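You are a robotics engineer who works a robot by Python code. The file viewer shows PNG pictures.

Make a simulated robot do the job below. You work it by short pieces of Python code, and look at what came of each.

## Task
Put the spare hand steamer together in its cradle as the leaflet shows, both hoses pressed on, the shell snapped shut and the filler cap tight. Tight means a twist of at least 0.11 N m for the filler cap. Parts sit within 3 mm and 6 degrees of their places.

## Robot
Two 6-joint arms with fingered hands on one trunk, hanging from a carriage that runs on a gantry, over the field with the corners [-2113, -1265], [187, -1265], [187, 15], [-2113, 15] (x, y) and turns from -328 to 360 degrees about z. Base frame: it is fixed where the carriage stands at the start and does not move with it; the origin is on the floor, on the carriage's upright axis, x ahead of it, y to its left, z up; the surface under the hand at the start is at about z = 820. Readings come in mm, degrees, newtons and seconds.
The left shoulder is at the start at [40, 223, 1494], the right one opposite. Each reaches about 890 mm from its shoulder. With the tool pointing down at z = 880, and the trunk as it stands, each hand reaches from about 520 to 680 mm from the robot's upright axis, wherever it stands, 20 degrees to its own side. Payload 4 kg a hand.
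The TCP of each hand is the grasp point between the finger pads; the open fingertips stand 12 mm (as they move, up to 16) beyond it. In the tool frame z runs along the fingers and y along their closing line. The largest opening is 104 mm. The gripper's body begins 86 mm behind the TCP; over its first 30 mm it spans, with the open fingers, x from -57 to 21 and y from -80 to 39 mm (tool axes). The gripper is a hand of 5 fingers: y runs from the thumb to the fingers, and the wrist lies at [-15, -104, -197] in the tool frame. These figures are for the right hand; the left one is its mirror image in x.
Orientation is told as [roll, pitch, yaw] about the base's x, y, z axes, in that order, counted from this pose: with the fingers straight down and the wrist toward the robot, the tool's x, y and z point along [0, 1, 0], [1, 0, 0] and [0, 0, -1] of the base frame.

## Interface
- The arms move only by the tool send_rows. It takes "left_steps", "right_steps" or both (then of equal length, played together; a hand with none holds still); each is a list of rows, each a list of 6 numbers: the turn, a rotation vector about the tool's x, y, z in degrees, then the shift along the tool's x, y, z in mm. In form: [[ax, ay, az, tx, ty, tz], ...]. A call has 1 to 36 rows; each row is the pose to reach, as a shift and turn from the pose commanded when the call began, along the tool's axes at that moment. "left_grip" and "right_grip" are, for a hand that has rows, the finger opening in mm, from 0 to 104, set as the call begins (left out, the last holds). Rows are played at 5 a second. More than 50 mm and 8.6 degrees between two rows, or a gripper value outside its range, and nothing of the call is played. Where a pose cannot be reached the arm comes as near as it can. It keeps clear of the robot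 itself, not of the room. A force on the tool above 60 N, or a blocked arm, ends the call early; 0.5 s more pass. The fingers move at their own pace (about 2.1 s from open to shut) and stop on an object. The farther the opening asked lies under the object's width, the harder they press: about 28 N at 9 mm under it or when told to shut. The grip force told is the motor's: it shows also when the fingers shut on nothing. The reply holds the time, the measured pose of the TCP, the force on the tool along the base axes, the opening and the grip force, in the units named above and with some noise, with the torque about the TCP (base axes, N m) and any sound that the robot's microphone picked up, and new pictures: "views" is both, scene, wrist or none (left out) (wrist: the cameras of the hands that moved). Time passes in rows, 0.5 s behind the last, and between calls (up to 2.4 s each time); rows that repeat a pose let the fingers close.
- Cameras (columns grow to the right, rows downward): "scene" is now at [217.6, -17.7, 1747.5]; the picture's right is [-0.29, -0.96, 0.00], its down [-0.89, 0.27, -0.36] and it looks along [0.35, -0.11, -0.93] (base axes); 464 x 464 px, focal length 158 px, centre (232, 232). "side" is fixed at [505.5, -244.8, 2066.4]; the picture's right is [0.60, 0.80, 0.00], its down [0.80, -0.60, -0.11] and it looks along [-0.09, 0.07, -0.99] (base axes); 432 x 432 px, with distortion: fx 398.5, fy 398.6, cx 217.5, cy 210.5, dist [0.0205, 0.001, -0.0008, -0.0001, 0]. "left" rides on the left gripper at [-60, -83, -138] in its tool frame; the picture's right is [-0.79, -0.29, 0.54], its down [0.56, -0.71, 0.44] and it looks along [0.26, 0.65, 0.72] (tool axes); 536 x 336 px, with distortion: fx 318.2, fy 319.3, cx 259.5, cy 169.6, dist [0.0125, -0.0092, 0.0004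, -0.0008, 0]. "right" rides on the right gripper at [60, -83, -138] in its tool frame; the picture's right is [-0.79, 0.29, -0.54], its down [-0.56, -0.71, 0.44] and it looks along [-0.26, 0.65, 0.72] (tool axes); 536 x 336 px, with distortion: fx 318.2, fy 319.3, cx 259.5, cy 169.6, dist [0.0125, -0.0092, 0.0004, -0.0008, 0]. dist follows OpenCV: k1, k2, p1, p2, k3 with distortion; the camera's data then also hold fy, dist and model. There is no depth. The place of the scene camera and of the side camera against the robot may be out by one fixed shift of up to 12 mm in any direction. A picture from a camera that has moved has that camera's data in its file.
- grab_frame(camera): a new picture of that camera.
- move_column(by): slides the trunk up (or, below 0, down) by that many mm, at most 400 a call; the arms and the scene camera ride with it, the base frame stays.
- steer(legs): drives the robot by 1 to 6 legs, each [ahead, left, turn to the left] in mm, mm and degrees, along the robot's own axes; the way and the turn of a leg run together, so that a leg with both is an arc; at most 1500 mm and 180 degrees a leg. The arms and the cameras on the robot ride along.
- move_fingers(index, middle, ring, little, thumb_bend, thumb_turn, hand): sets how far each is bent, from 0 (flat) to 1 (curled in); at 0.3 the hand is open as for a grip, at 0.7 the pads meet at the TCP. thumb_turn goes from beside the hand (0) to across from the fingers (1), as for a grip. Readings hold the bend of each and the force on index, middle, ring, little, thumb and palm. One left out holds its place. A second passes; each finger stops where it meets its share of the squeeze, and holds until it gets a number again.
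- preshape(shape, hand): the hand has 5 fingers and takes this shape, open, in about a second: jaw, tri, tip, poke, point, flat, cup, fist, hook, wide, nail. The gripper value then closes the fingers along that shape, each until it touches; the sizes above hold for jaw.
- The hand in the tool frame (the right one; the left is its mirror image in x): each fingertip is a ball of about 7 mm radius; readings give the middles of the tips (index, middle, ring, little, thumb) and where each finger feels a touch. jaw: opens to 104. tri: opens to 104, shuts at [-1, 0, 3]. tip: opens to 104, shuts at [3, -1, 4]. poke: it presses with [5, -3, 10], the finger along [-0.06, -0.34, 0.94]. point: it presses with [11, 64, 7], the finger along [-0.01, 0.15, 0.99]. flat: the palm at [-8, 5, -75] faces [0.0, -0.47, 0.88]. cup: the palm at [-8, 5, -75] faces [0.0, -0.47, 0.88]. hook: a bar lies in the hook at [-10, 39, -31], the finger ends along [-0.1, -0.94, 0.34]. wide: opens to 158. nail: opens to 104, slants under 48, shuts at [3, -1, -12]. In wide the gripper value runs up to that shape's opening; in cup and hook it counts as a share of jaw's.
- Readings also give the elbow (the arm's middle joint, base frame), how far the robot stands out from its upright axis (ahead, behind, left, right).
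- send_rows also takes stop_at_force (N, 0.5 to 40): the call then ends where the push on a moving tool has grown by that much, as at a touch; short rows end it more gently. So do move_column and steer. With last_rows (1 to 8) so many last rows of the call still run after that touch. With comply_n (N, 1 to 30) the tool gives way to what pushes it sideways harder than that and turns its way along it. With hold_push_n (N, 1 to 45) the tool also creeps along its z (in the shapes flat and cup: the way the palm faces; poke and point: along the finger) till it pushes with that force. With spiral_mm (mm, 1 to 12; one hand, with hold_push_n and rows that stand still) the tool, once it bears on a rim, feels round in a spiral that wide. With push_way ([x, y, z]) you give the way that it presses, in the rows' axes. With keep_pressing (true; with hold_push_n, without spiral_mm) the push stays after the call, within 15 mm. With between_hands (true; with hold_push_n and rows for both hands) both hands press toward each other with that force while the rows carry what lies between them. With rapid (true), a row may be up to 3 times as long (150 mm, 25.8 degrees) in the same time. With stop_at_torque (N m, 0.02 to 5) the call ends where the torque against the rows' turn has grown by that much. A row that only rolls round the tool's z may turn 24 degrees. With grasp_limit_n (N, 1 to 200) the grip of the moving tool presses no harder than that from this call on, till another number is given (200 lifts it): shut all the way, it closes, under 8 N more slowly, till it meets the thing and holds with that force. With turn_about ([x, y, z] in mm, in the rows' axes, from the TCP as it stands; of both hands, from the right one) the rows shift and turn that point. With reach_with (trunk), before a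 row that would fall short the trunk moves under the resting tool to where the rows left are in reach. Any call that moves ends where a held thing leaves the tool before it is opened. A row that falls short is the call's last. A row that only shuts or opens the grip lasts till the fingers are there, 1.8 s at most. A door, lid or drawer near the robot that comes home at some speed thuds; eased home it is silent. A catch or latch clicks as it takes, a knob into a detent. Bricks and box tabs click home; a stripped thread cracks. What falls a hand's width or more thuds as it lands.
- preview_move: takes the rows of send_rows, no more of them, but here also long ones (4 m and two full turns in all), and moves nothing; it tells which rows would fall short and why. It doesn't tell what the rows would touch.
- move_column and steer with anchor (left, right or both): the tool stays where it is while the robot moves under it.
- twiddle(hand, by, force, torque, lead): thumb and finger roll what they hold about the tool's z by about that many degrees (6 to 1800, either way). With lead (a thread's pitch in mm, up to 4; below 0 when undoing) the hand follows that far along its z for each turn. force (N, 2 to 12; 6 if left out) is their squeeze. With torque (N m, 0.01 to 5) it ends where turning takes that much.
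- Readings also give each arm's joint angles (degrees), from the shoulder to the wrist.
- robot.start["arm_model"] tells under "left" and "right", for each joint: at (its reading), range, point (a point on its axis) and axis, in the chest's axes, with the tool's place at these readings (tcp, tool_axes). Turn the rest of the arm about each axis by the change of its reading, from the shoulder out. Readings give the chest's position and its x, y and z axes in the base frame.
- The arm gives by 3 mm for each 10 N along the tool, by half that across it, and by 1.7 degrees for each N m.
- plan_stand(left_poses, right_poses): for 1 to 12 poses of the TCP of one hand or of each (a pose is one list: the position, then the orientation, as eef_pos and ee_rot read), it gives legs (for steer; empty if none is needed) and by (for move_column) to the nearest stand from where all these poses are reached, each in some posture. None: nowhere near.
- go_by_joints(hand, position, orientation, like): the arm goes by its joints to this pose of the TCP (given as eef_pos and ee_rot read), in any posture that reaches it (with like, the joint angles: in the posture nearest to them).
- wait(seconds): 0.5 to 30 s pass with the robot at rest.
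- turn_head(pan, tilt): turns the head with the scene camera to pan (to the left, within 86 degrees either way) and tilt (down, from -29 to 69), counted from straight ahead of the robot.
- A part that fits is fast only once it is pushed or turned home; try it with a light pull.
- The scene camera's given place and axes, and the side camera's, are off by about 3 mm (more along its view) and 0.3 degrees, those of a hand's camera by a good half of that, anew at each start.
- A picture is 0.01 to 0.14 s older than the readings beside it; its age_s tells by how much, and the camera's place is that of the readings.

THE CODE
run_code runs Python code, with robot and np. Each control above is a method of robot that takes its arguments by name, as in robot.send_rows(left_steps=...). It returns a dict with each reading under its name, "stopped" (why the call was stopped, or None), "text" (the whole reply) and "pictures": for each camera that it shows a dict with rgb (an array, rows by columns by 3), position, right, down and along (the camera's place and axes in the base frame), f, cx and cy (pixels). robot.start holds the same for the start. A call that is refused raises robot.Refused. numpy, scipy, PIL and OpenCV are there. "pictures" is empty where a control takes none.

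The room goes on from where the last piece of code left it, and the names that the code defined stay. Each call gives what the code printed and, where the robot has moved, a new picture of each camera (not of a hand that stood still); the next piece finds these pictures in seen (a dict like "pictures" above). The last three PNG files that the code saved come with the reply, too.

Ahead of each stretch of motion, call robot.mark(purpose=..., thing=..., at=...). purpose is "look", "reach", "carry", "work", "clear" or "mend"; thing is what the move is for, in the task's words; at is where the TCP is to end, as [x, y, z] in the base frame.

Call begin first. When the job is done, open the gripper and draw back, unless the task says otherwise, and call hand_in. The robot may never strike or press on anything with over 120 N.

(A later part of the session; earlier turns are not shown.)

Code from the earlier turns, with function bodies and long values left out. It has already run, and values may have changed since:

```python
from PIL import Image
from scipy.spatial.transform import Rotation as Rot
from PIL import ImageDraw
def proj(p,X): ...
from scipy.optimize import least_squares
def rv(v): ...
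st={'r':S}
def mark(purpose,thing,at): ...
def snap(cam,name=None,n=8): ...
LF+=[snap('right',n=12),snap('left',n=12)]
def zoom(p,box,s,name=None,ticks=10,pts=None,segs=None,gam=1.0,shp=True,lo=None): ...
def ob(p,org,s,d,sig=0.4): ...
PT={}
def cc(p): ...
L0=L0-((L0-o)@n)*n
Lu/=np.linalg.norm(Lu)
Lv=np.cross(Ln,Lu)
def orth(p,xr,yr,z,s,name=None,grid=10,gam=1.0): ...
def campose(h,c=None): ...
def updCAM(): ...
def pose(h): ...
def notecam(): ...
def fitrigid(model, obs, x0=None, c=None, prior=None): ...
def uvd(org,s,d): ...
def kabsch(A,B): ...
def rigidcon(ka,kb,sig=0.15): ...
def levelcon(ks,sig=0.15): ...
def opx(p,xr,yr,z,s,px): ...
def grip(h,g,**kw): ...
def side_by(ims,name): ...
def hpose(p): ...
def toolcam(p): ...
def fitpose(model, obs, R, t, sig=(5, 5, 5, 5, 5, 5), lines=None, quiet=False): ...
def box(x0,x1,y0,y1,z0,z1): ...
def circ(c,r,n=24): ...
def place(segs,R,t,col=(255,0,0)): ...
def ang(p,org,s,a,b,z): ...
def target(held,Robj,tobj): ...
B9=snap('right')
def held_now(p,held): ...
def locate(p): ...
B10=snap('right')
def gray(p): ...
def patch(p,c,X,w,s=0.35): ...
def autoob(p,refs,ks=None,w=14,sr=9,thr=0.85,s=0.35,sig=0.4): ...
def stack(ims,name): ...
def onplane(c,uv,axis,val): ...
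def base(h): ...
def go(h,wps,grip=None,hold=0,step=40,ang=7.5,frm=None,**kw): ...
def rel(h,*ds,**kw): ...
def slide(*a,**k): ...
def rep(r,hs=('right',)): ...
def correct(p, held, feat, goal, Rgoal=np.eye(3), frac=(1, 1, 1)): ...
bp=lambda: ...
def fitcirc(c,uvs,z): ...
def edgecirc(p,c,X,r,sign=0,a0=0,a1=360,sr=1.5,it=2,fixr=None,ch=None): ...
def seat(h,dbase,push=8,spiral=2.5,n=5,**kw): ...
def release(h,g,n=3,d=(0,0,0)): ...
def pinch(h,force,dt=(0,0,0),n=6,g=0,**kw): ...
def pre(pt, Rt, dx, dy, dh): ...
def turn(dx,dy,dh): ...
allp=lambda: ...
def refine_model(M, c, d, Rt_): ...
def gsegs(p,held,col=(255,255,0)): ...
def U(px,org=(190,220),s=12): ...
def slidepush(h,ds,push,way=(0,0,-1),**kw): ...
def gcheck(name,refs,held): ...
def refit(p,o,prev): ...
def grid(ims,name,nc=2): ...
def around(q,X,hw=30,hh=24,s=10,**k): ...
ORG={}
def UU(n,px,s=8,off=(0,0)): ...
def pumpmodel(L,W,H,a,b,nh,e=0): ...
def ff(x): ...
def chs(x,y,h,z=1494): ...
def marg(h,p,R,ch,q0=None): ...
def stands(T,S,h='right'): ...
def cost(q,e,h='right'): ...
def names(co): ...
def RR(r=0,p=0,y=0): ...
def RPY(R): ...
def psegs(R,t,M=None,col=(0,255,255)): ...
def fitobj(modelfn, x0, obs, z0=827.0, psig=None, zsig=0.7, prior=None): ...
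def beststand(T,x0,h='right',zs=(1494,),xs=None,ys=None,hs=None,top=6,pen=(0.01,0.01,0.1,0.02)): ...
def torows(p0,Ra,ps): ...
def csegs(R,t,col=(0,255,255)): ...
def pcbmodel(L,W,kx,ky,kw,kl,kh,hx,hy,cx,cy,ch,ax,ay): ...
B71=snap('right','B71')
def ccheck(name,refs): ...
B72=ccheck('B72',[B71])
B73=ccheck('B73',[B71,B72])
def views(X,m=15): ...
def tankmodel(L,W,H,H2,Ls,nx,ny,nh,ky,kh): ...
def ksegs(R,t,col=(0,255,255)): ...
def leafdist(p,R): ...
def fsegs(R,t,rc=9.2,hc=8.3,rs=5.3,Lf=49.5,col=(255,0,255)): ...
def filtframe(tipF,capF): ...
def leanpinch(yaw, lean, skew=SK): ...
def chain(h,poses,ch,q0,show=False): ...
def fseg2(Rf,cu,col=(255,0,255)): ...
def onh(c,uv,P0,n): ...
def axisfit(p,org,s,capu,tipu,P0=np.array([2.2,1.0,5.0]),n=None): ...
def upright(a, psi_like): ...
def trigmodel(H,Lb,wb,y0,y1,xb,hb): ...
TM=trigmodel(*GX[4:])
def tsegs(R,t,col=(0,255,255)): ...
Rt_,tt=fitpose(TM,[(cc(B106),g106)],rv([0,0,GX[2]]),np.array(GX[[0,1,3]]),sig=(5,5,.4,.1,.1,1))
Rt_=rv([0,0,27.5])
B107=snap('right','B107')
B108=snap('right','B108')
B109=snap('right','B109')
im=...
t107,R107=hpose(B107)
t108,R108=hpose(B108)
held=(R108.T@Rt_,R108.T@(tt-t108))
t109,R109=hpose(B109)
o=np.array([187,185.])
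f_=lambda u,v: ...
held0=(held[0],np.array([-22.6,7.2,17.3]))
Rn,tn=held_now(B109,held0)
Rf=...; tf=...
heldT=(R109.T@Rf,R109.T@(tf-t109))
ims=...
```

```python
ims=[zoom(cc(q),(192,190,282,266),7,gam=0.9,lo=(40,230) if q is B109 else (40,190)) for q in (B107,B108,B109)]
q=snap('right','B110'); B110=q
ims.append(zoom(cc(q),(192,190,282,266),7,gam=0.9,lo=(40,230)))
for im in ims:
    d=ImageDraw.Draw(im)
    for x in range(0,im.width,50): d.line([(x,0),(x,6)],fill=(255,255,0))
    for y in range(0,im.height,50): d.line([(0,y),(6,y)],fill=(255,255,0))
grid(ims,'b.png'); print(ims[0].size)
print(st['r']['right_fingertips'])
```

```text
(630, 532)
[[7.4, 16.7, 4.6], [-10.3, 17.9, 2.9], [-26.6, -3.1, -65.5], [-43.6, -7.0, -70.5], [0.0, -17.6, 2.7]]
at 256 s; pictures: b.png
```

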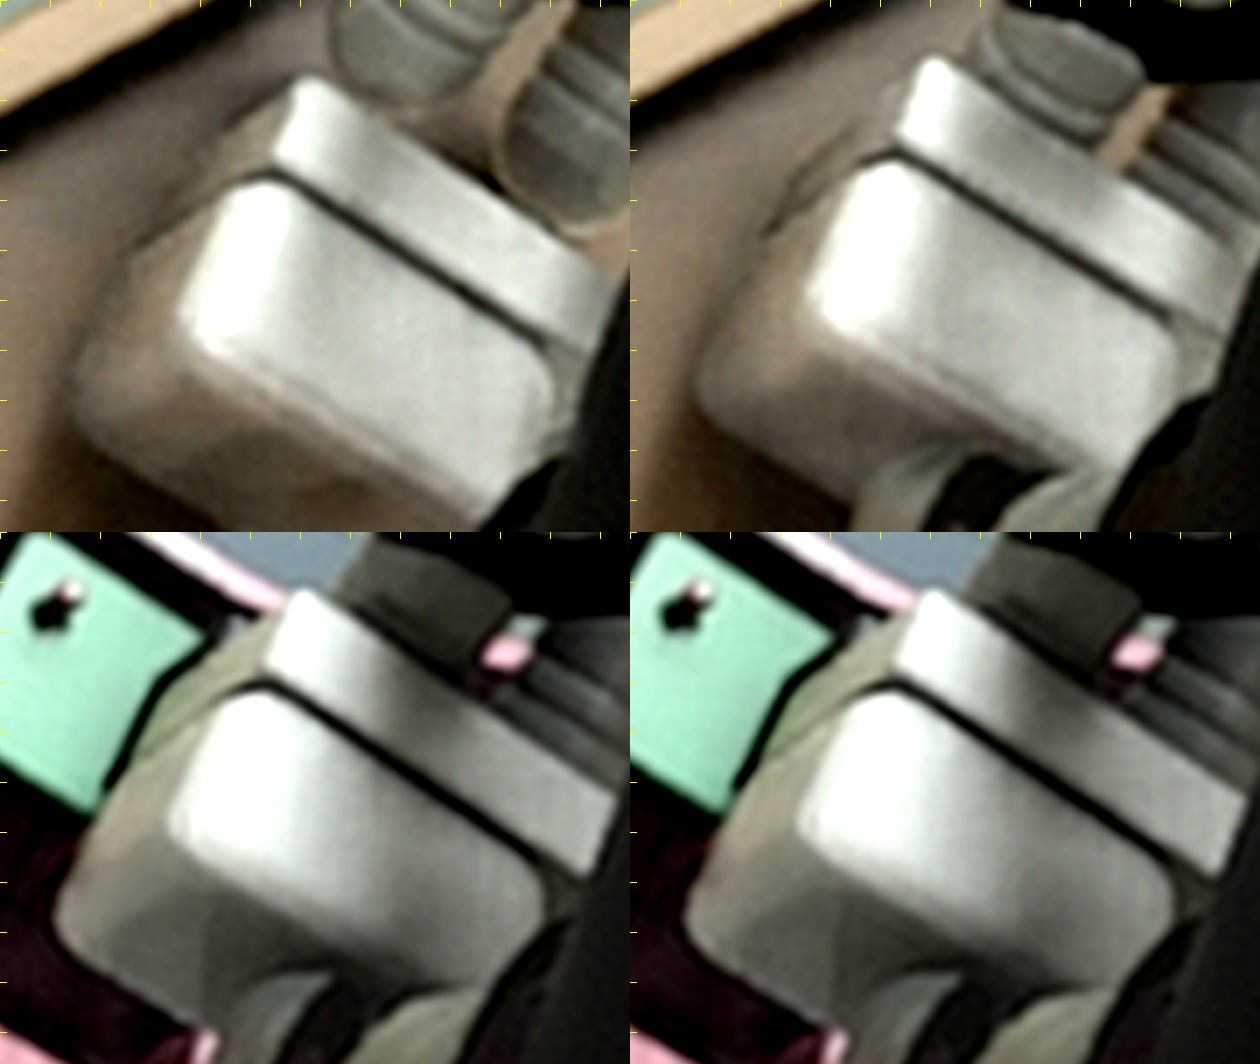

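```python
h107=(R107.T@Rt_,R107.T@(tt-t107)); print(h107[1])
tc=toolcam(B109)
feats={'bTF':((305,78),(302,58)),'bTN':((272,162),(263,142)),'kTN':((180,318),(170,295)),'kHI':((552,390),(541,370)),'kTN0':((72,395),(60,383))}
def f_(x):
    Rx=rv(x[3:])@h107[0]; c0=h107[0]@np.array([-8,22,14.])+h107[1]; out=[]
    for k,(a,b) in feats.items():
        X0=h107[0]@np.array(TM[k])+h107[1]; X1=rv(x[3:])@(X0-c0)+c0+x[:3]
        out.append((proj(tc,X1)-proj(tc,X0)-(np.array(b)-a)/7)/(0.3 if k!='kTN0' else .6))
    mid=rv(x[3:])@(h107[0]@np.array([-7.8,22,14])+h107[1]-c0)+c0+x[:3]
    out.append([(mid[1]+0.15)/0.4]); out.append(x/np.array([1,2,1,2.5,2,2])); return np.concatenate(out)
s=least_squares(f_,np.zeros(6)); print(s.x.round(2),s.fun.round(1))
x=s.x;c0=h107[0]@np.array([-8,22,14.])+h107[1]
heldT=(rv(x[3:])@h107[0],rv(x[3:])@(h107[1]-c0)+c0+x[:3]); print(heldT)
Rn,tn=held_now(B109,heldT); print(tn,Rot.from_matrix(Rn).as_rotvec(degrees=True))
dT=correct(B109,heldT,(0,0,0),(377.3,-175.7,902))
print(PT['c_piv'])
```

```text
[-22.24   6.26  17.1 ]
[1.15 1.11 0.24 0.1  0.12 0.28] [-2.1  0.5  0.5 -0.2  0.6 -0.   0.7  0.8  0.9 -2.2 -0.6  1.1  0.6  0.2  0.   0.1  0.1]
(array([[-0.01,  1.  , -0.  ],
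       [ 1.  ,  0.01,  0.  ],
       [ 0.  , -0.  , -1.  ]]), array([-21.1 ,   7.24,  17.39]))
[ 375.67 -175.6   908.63] [ 0.1   0.57 -0.32]
part point [ 375.67 -175.6   908.63] turn [-0.1  -0.57  0.32] shift [ 1.34 -0.11 -6.74]
[ 377.29 -175.67  896.05]
at 256 s; pictures: none, as the robot has not moved
```

```python
heldT=(rv([1.2,0,0])@heldT[0] if 0 else heldT[0],np.array([-21.9,7.3,17.4]))
mark('carry','white trigger',(370,-154,898))
r=rel('right',(1.6,0.6,-4,0,-1.3,0),(1.6,0.6,-8,0,-1.3,0),hold=1)
B111=snap('right','B111')
autoob(B111,[B109],ks=['c_n1','c_n2','c_pa','k_nip','p_red'])
dT=correct(B111,heldT,(0,0,0),(377.3,-175.7,900))
print(RPY(hpose(B111)[1]))
Rn,tn=held_now(B111,heldT)
zoom(cc(B111),(60,80,330,300),4,'a.png',segs=tsegs(Rn,tn),pts={k:PT[k] for k in ['c_n1','c_n2','c_pa','k_nip','p_red']})
```

```text
right t 256.8 p [370.8, -153.6, 916.7] rot [-0.2, -1.0, -0.1] F [0.4, 0.6, 0.4] T [0.05, -0.02, 0.0] open 19.4 gf 15.6 ff [7.6, 5.6, 0.1, 0.0, 13.2, 0.0]
matched ['c_n1', 'c_n2', 'c_pa', 'k_nip', 'p_red']
located [-0.55  0.81 -0.2  -0.05 -0.03 -0.01] rms 0.41
part point [ 377.39 -175.27  900.91] turn [-0.14  0.81  0.41] shift [-0.01 -0.44 -0.86]
[-0.1  -1.06 -0.08]
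at 257 s; pictures: scene, right, side, a.png
```

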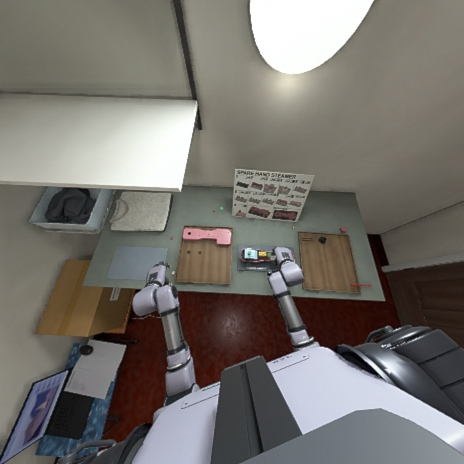

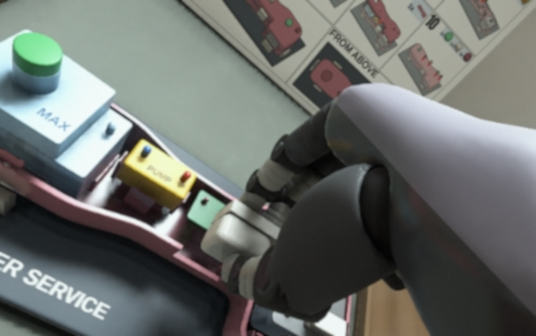

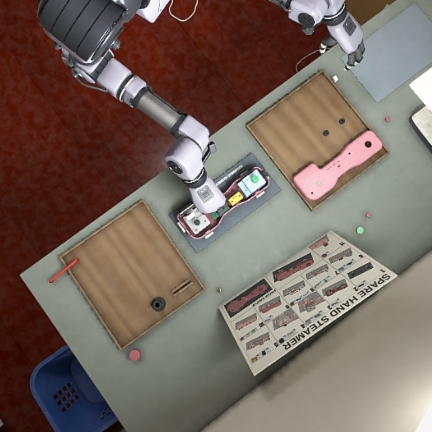

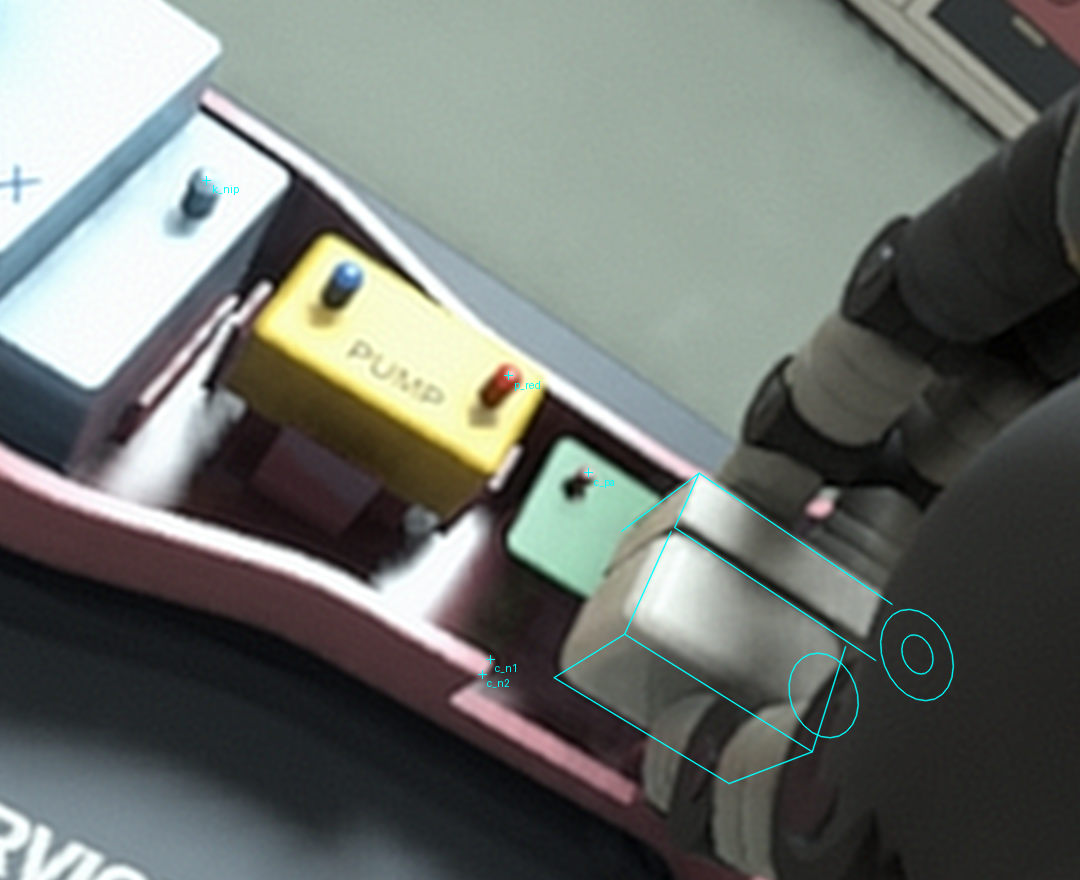

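```python
r=rel('right',(0,-0.5,-19.5),step=4,stop_at_force=2.5)
print(r['stopped'])
B112=snap('right','B112')
autoob(B112,[B111,B109],ks=['c_n1','c_n2','c_pa','k_nip','p_red'])
dT=correct(B112,heldT,(0,0,0),(377.3,-175.7,880))
Rn,tn=held_now(B112,heldT)
zoom(cc(B112),(60,80,330,300),4,'a.png',segs=tsegs(Rn,tn),pts={k:PT[k] for k in ['c_n1','c_n2','c_pa','k_nip','p_red','c_piv']})
```

```text
STOPPED: stopped in row 3 (right hand): the force on the tool changed by as much as was asked; the commanded pose now l
right t 257.9 p [370.2, -152.3, 911.9] rot [-0.2, -1.0, -0.1] F [-1.6, -0.2, 1.3] T [-0.02, 0.01, -0.03] open 19.1 gf 15.1 ff [7.2, 6.0, 0.0, 0.1, 14.2, 0.0]
stopped in row 3 (right hand): the force on the tool changed by as much as was asked; the commanded pose now lies on the row's line, as far along as the tool got
matched ['c_n1', 'c_n2', 'c_pa', 'k_nip', 'p_red']
located [-0.2   1.   -0.18 -0.05 -0.   -0.01] rms 0.54
part point [ 377.53 -174.85  895.6 ] turn [-0.1   0.83  0.28] shift [ -0.08  -0.86 -15.53]
at 258 s; pictures: scene, right, side, a.png
```

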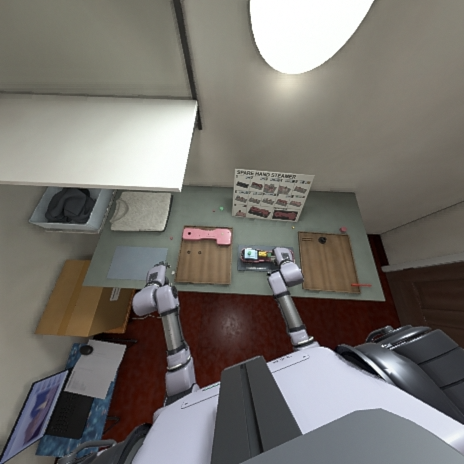

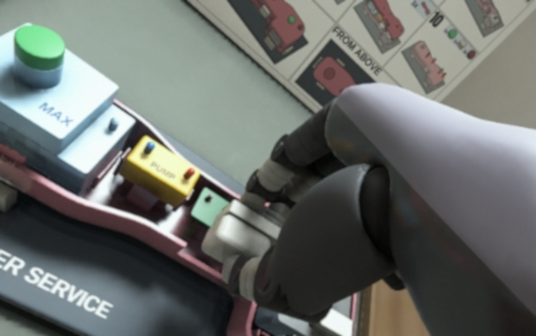

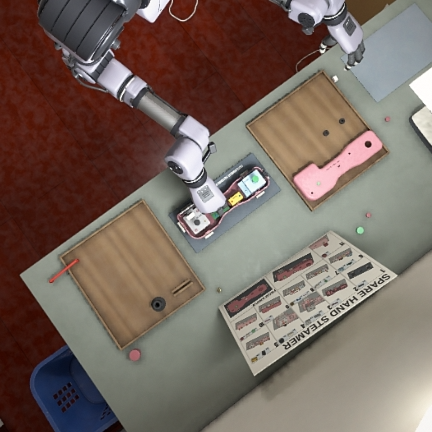

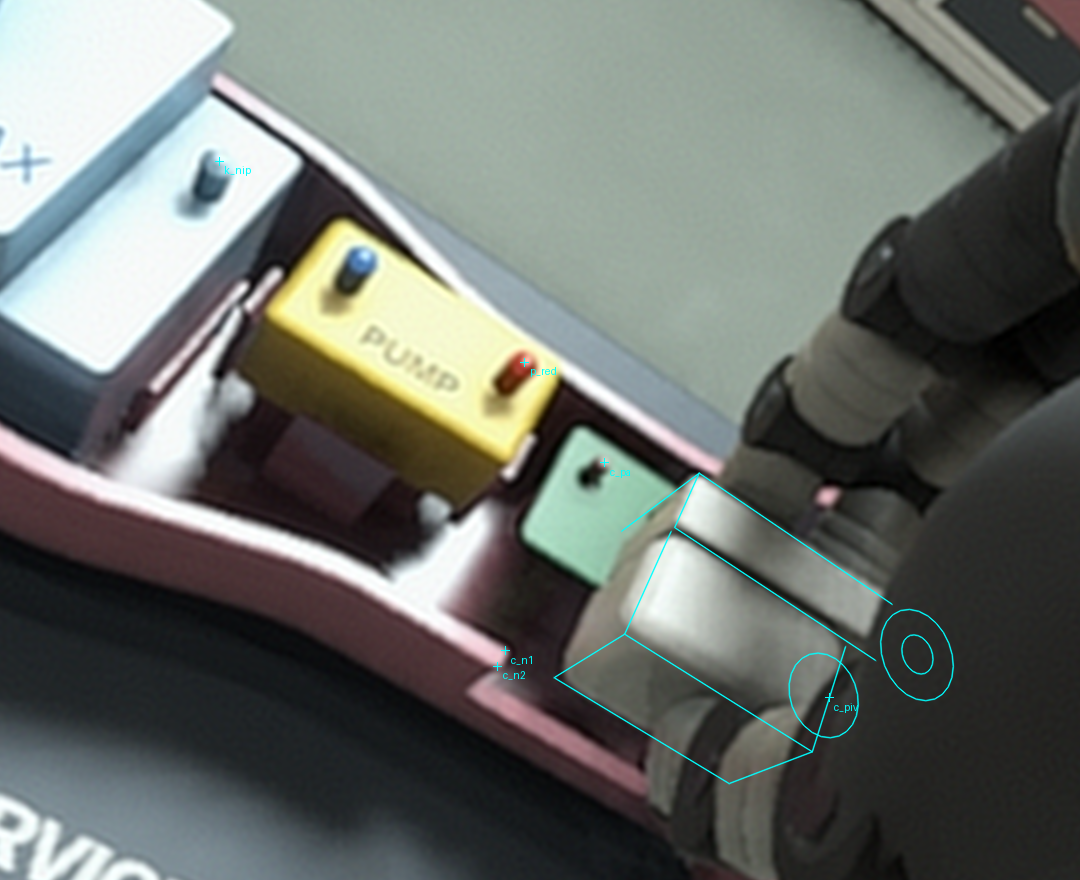

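```python
r=rel('right',(-1.0,-0.8,-2),(-1.0,-0.8,-14.5),step=3,stop_at_force=4)
print(r['stopped'])
B113=snap('right','B113')
autoob(B113,[B112,B111,B109],ks=['c_n1','c_n2','c_pa','k_nip','p_red'])
dT=correct(B113,heldT,(0,0,0),(377.3,-175.7,880))
Rn,tn=held_now(B113,heldT)
zoom(cc(B113),(60,80,330,300),4,'a.png',segs=tsegs(Rn,tn),pts={k:PT[k] for k in ['c_n1','c_n2','c_pa','k_nip','p_red','c_piv']})
```

```text
STOPPED: stopped in row 3 (right hand): the force on the tool changed by as much as was asked; the commanded pose now l
right t 259.0 p [369.3, -152.6, 910.9] rot [-0.2, -1.0, -0.1] F [-0.9, 1.1, 1.6] T [-0.02, 0.04, -0.01] open 18.6 gf 14.7 ff [7.3, 6.1, 0.0, 0.0, 14.5, 0.1]
stopped in row 3 (right hand): the force on the tool changed by as much as was asked; the commanded pose now lies on the row's line, as far along as the tool got
matched ['c_n1', 'c_n2', 'c_pa', 'k_nip', 'p_red']
located [-1.73  0.16 -0.86 -0.02 -0.07  0.02] rms 0.49
part point [ 377.14 -174.89  894.7 ] turn [-0.13  0.85  0.38] shift [  0.27  -0.82 -14.64]
at 259 s; pictures: scene, side, a.png
```

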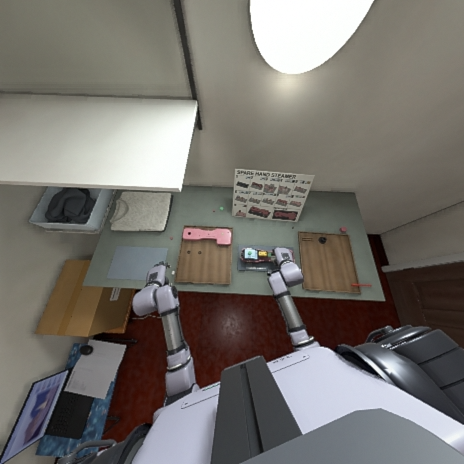

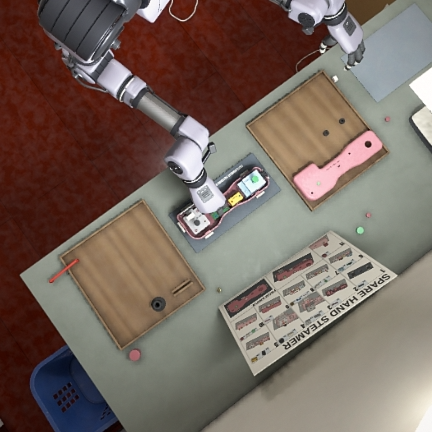

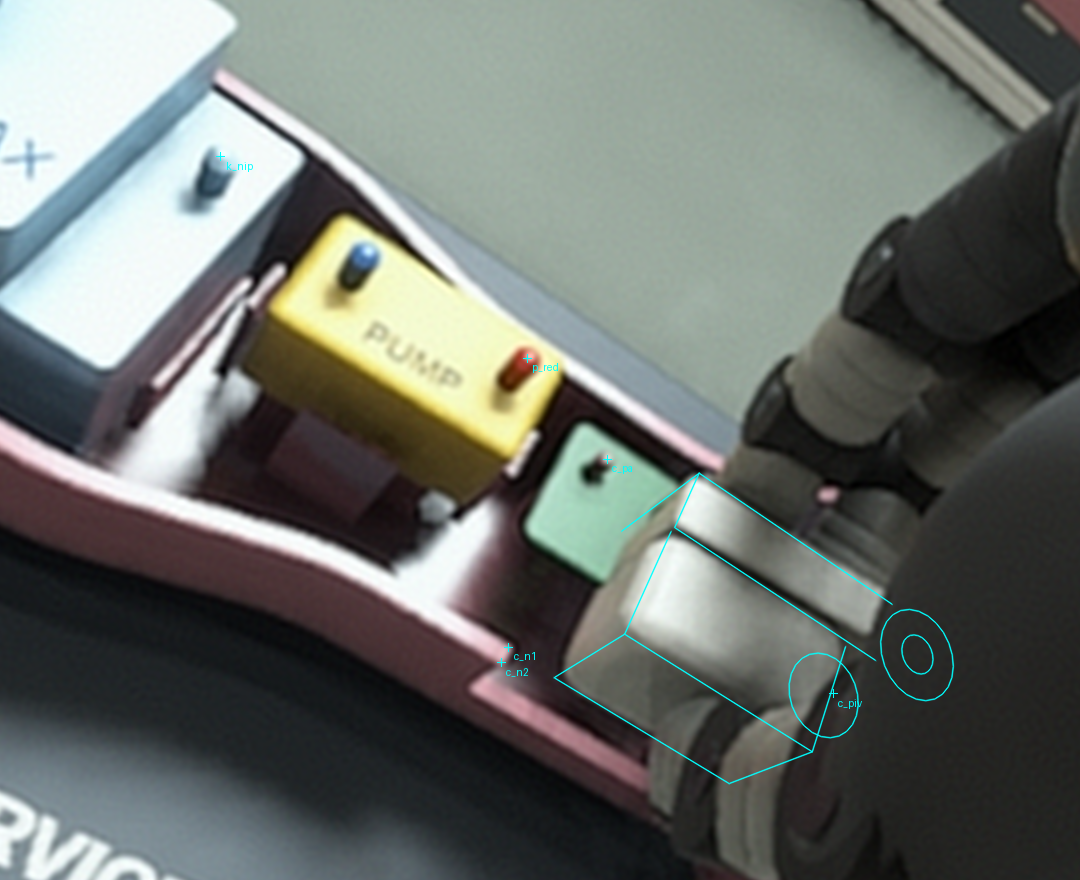

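```python
r=slidepush('right',[(-0.7,-0.2,0),(-1.4,-0.4,0),(-2.0,-0.6,0),(-2.0,-0.6,0),(-2.0,-0.6,0)],2.5)
B114=snap('right','B114')
autoob(B114,[B113,B112,B111,B109],ks=['c_n1','c_n2','c_pa','k_nip','p_red'])
dT=correct(B114,heldT,(0,0,0),(377.3,-175.7,880))
Rn,tn=held_now(B114,heldT)
zoom(cc(B114),(60,80,330,300),4,'a.png',segs=tsegs(Rn,tn),pts={k:PT[k] for k in ['c_n1','c_n2','c_pa','k_nip','p_red','c_piv']})
```

```text
right t 260.3 p [368.6, -154.2, 909.0] rot [-0.2, -1.0, -0.1] F [-0.1, 0.6, 0.1] T [-0.01, 0.0, 0.02] open 18.9 gf 14.8 ff [7.4, 6.3, 0.0, 0.0, 13.8, 0.0]
["right joints allow a turn about the tool's z of: [20.0, -150.0]"]
matched ['c_n1', 'c_n2', 'c_pa', 'k_nip', 'p_red']
located [ 0.13  0.44 -0.63 -0.03  0.01 -0.01] rms 0.6
part point [ 375.89 -175.88  891.39] turn [-0.18  0.87  0.35] shift [  1.53   0.19 -11.34]
at 260 s; pictures: scene, side, a.png
```

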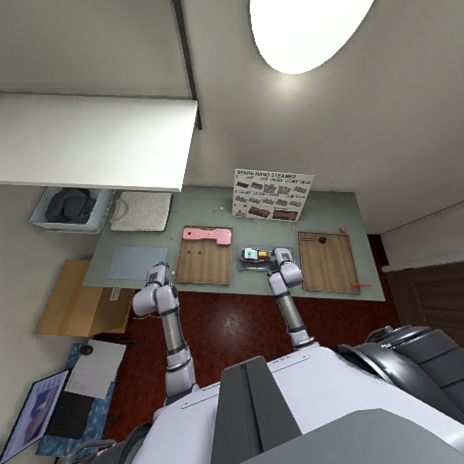

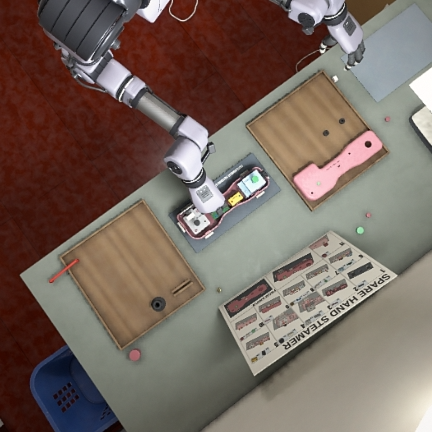

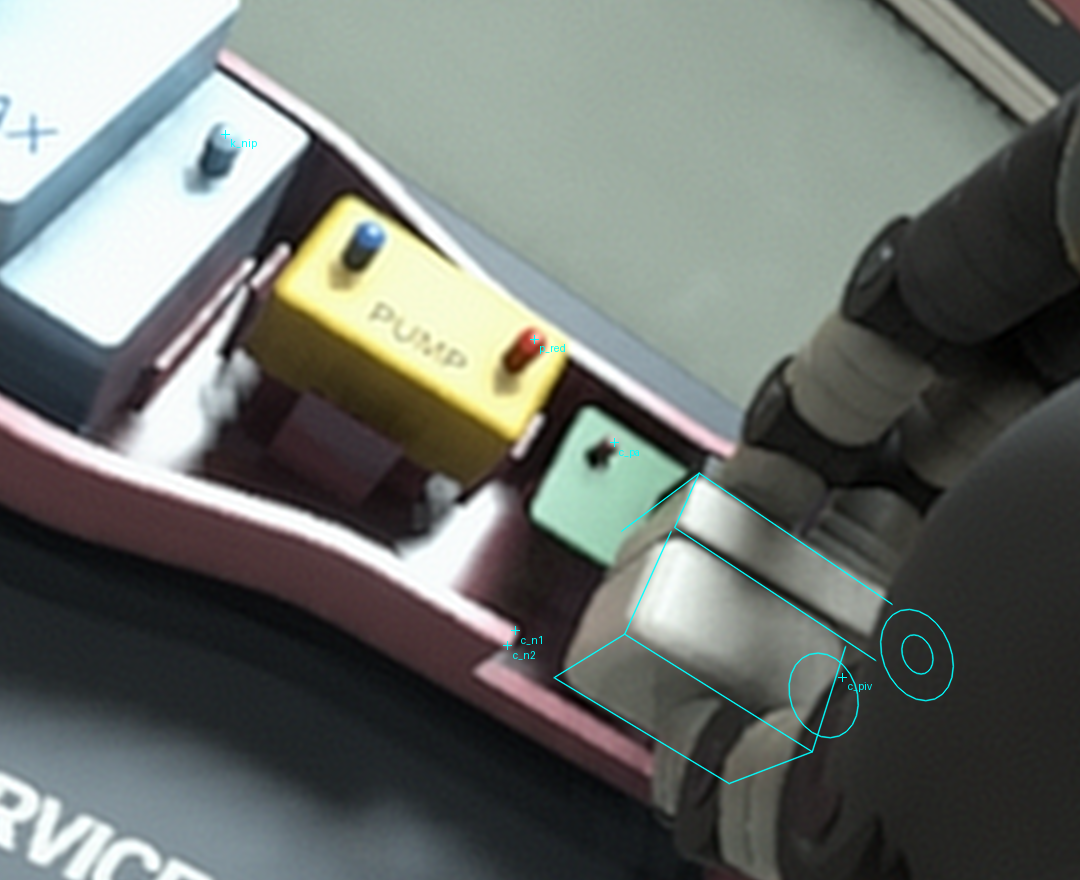

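```python
r=rel('right',(0.3,-0.2,-10),step=3,stop_at_force=4)
print(r['stopped'])
B115=snap('right','B115')
autoob(B115,[B114,B113,B112,B111,B109],ks=['c_n1','c_n2','c_pa','k_nip','p_red'])
dT=correct(B115,heldT,(0,0,0),(377.3,-175.7,880))
print(hpose(B115)[0],r['right_fingertips'])
Rn,tn=held_now(B115,heldT)
zoom(cc(B115),(60,80,330,300),4,'a.png',segs=tsegs(Rn,tn),pts={k:PT[k] for k in ['c_n1','c_n2','c_pa','k_nip','p_red','c_piv']})
```

```text
right t 261.4 p [369.2, -154.4, 897.7] rot [-0.2, -1.0, 0.0] F [1.4, -0.2, 0.1] T [0.0, -0.04, 0.06] open 19.1 gf 15.0 ff [7.8, 7.1, 0.0, 0.0, 13.2, 0.0]
None
matched ['c_n1', 'c_n2', 'c_pa', 'k_nip', 'p_red']
located [ 0.05  0.38 -0.52 -0.03  0.01 -0.  ] rms 0.61
part point [ 375.44 -175.73  882.47] turn [-0.08  0.87  0.19] shift [ 2.05  0.03 -2.38]
[ 367.75 -153.8   899.65] [[7.2, 16.6, 4.1], [-10.4, 17.2, 5.0], [-26.6, -3.1, -65.5], [-43.6, -7.0, -70.5], [0.1, -17.4, 2.2]]
at 261 s; pictures: scene, right, side, a.png
```

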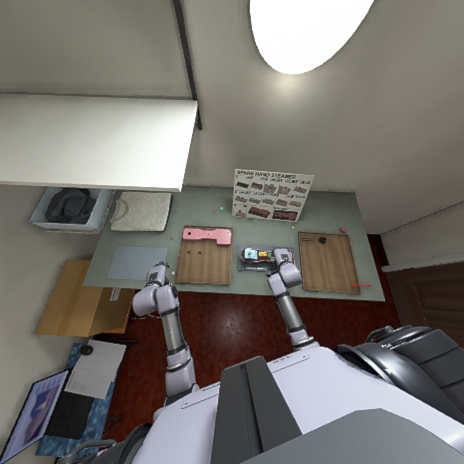

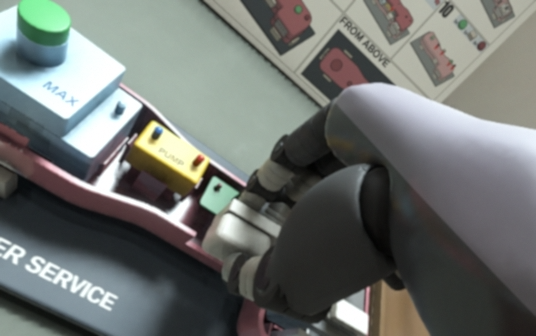

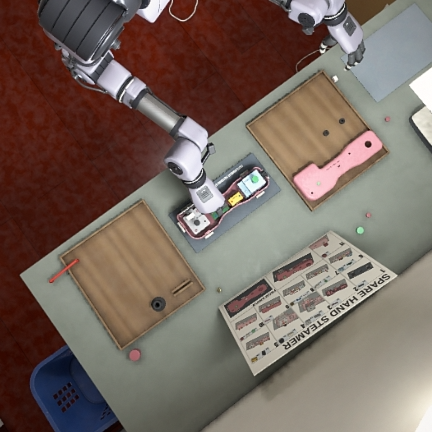

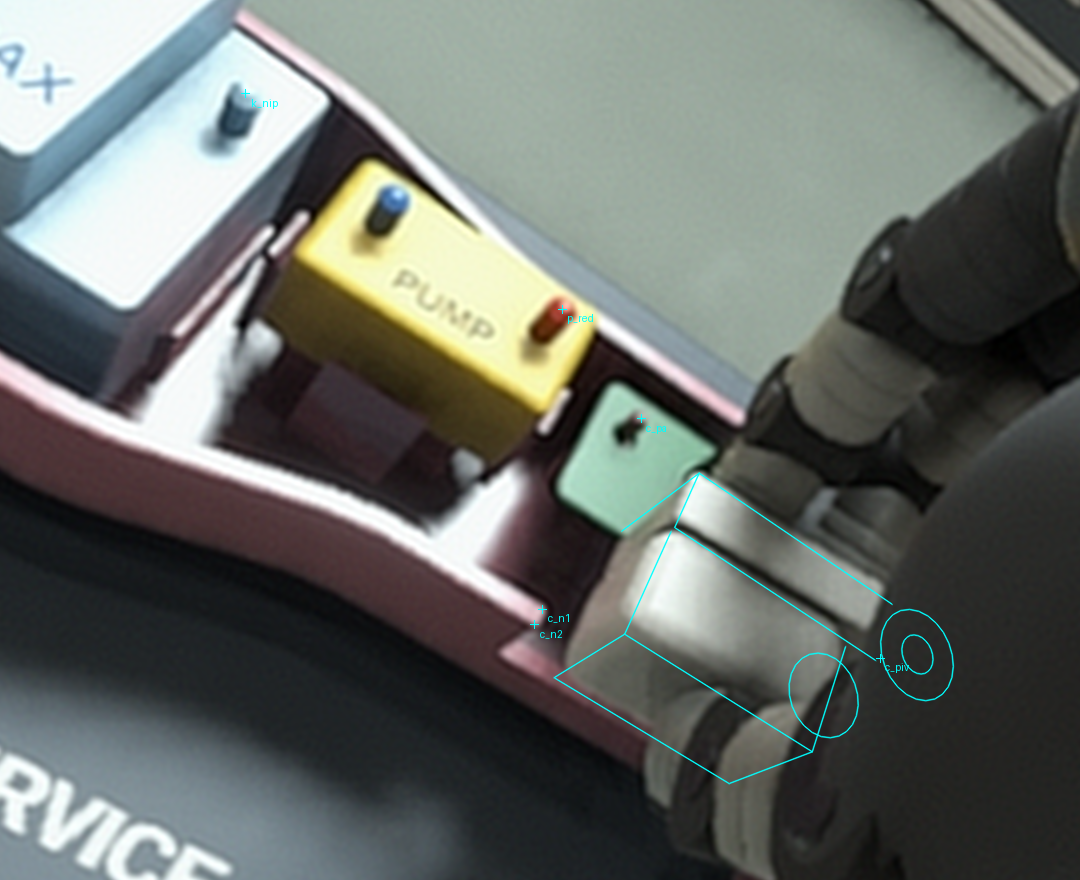

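```python
mark('clear','white trigger',(369.5,-154.4,896))
r=release('right',27,n=4,d=(0.6,0,-2.2))
B116=snap('right','B116')
autoob(B116,[B115,B114,B113],ks=['c_n1','c_n2','c_pa','k_nip','p_red'])
print(hpose(B116)[0],r['right_fingertips'])
zoom(cc(B116),(60,80,330,300),4,'a.png',segs=tsegs(np.eye(3),np.array([377.3,-175.7,860.5])),pts={k:PT[k] for k in ['c_n1','c_n2','c_pa','k_nip','p_red','c_piv']})
```

```text
right t 262.7 p [370.2, -155.3, 895.9] rot [-0.2, -1.0, -0.1] F [0.0, 0.0, 0.3] T [0.01, -0.01, 0.01] open 26.3 gf 0.0 ff [0.3, 0.0, 0.1, 0.1, 0.0, 0.0]
matched ['c_pa', 'k_nip', 'p_red']
located [-0.76  0.34 -0.5  -0.02 -0.05 -0.02] rms 0.68
[ 368.53 -154.09  897.04] [[6.8, 19.5, 3.9], [-9.9, 22.1, 4.8], [-26.7, -4.6, -65.0], [-42.7, -7.8, -70.2], [0.1, -21.4, 3.2]]
at 263 s; pictures: scene, right, side, a.png
```

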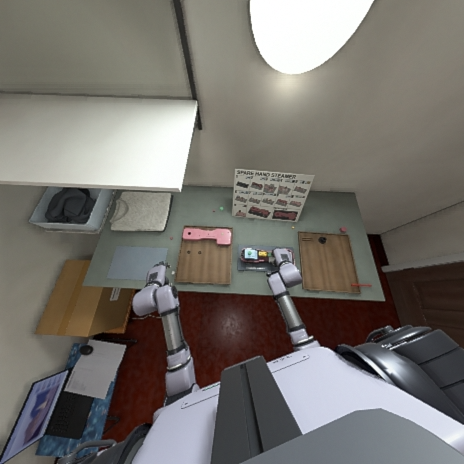

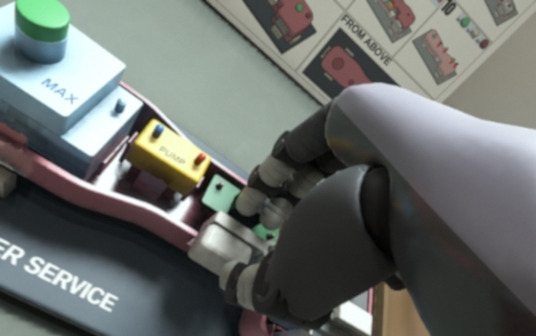

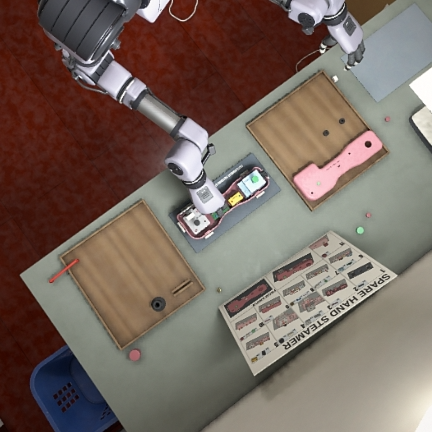

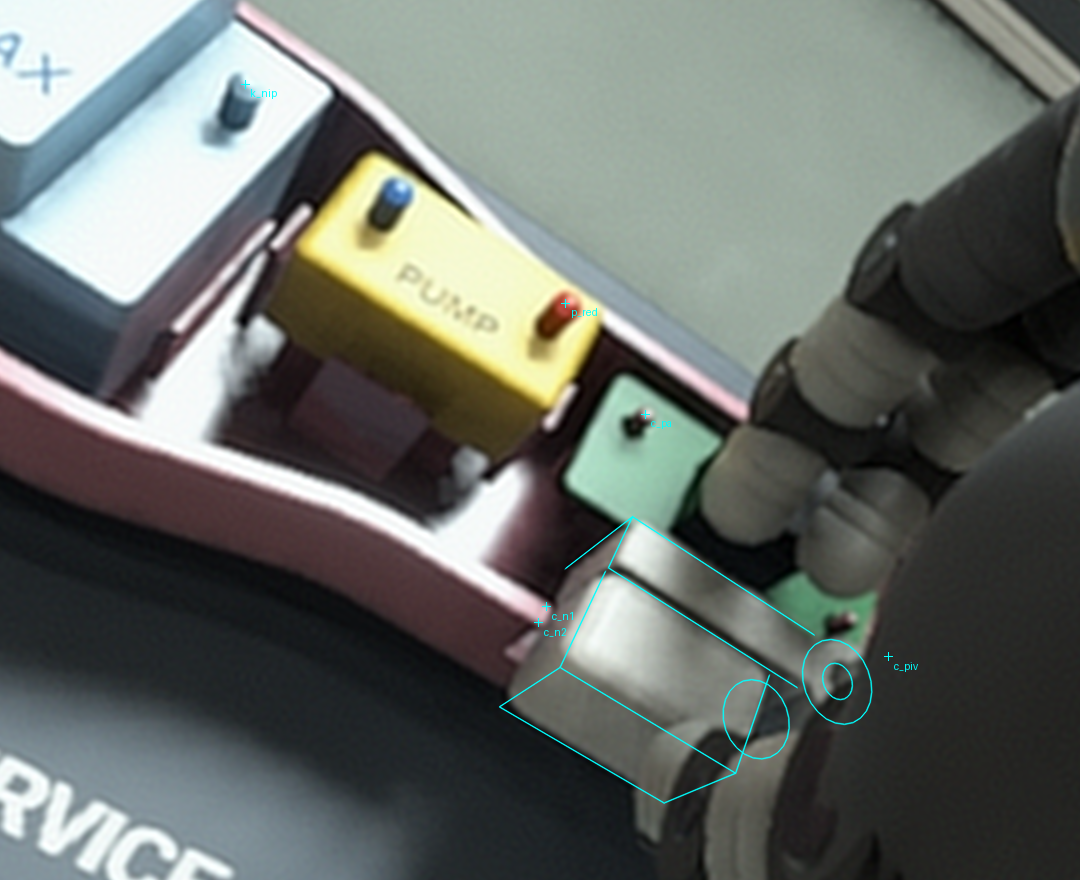

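```python
views((261,-645,840)); print(); views((260,-168,840))
print([ (i,q.get('name')) for i,q in enumerate(LF)])
```

```text
('B14', [288, 59], [11, -377, 212])
('B15', [337, 53], [-22, -359, 153])
('B16', [337, 52], [-22, -359, 153])
('B17', [87, 114], [74, -146, 229])
('B18', [85, 100], [74, -143, 216])
('B19', [92, 70], [74, -143, 182])
('B20', [75, 71], [99, -168, 228])
('B21', [103, 96], [-80, -112, 171])
('B22', [129, 77], [-87, -92, 137])
('B23', [131, 75], [-87, -92, 134])
('B105', [217, 132], [62, -229, 254])
[(0, None), (1, None), (2, None), (3, None), (4, None), (5, None), (6, None)]
at 263 s; pictures: none, as the robot has not moved
```

```python
print(L0,Lu,Lv)
ims=[]
for i in (6,1,5,3):
    im=Image.fromarray(LF[i]['rgb']).resize((804,504),Image.LANCZOS); ims.append(im)
grid(ims,'a.png')
ims=[]
for n in ['B17','B19','B21','B22','B15','B105']:
    im,org=around(globals()[n],(260,-168,835),36,28,8); ims.append(im); ORG[n]=org; print(n,org)
grid(ims,'b.png')
```

```text
[649.57  85.5  826.  ] [-0.05 -1.   -0.  ] [ 0.5  -0.03  0.87]
B17 (np.int64(50), np.int64(90))
B19 (np.int64(54), np.int64(46))
B21 (np.int64(66), np.int64(73))
B22 (np.int64(91), np.int64(55))
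B15 (np.int64(298), np.int64(28))
B105 (np.int64(179), np.int64(106))
at 263 s; pictures: a.png, b.png
```

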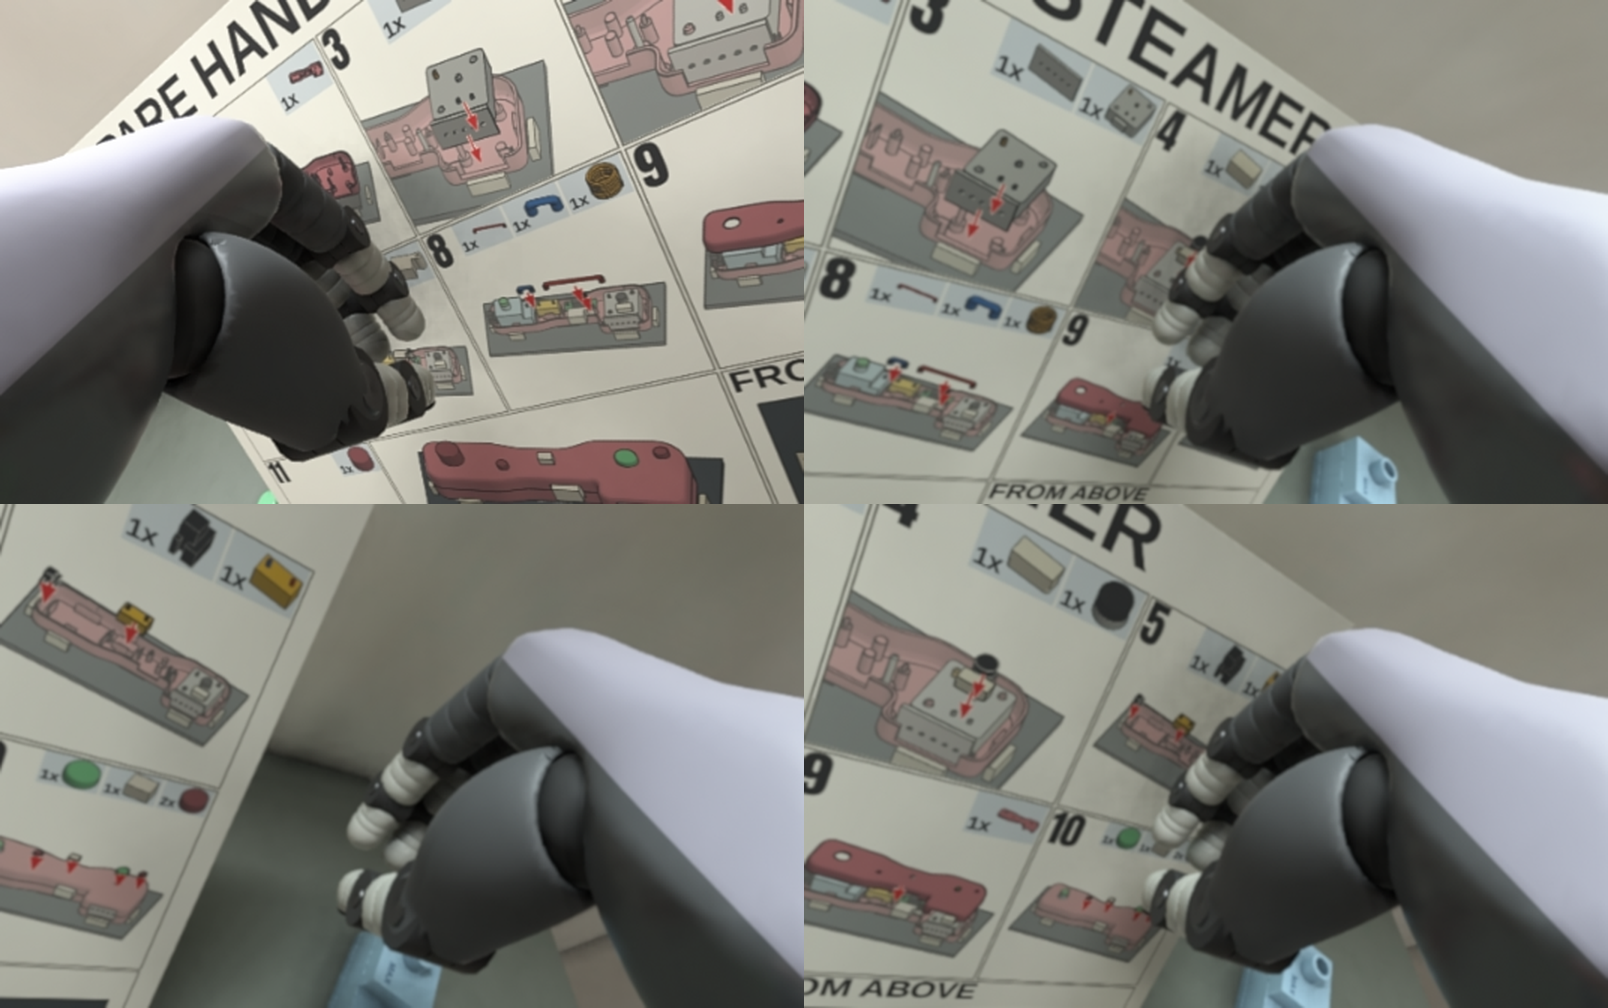

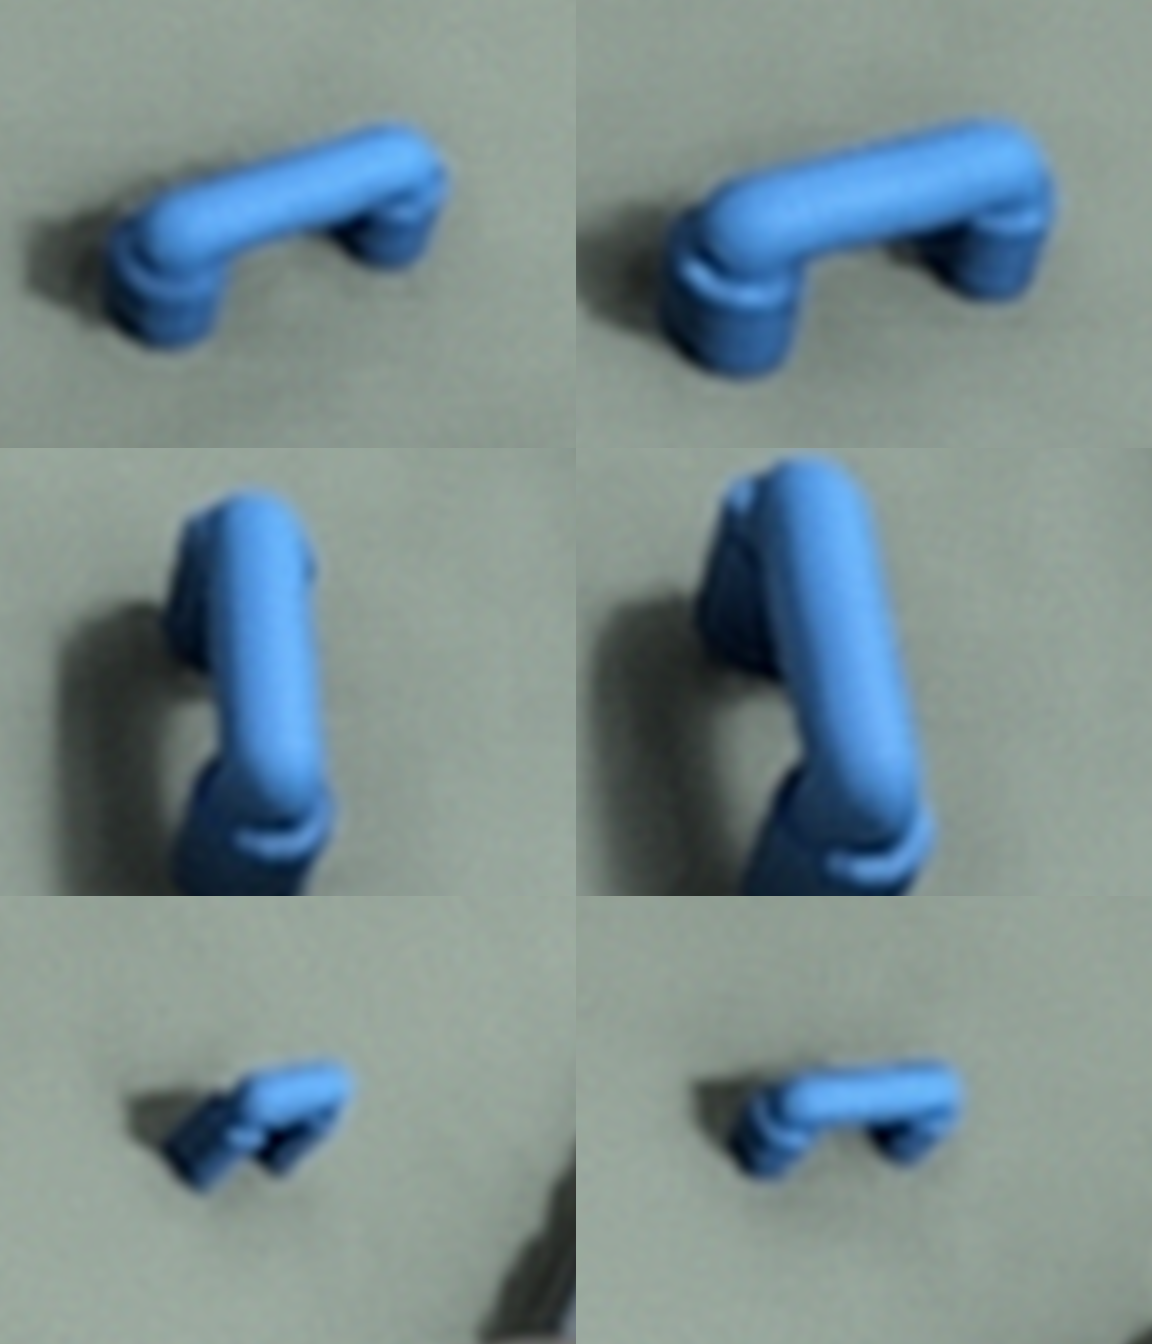

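```python
S20=snap('side','S20',n=16); C20=snap('scene','C20',n=16)
im1,o1=around(S20,(261,-645,840),34,28,12,pts={'a':np.array([263,-593,840.]),'b':np.array([259,-695,838.])})
im2,o2=around(C20,(261,-645,840),22,18,18,pts={'a':np.array([263,-593,840.]),'b':np.array([259,-695,838.])})
grid([im1,im2],'a.png'); print(o1,o2)
```

```text
(np.int64(30), np.int64(243)) (np.int64(341), np.int64(268))
at 263 s; pictures: a.png
```

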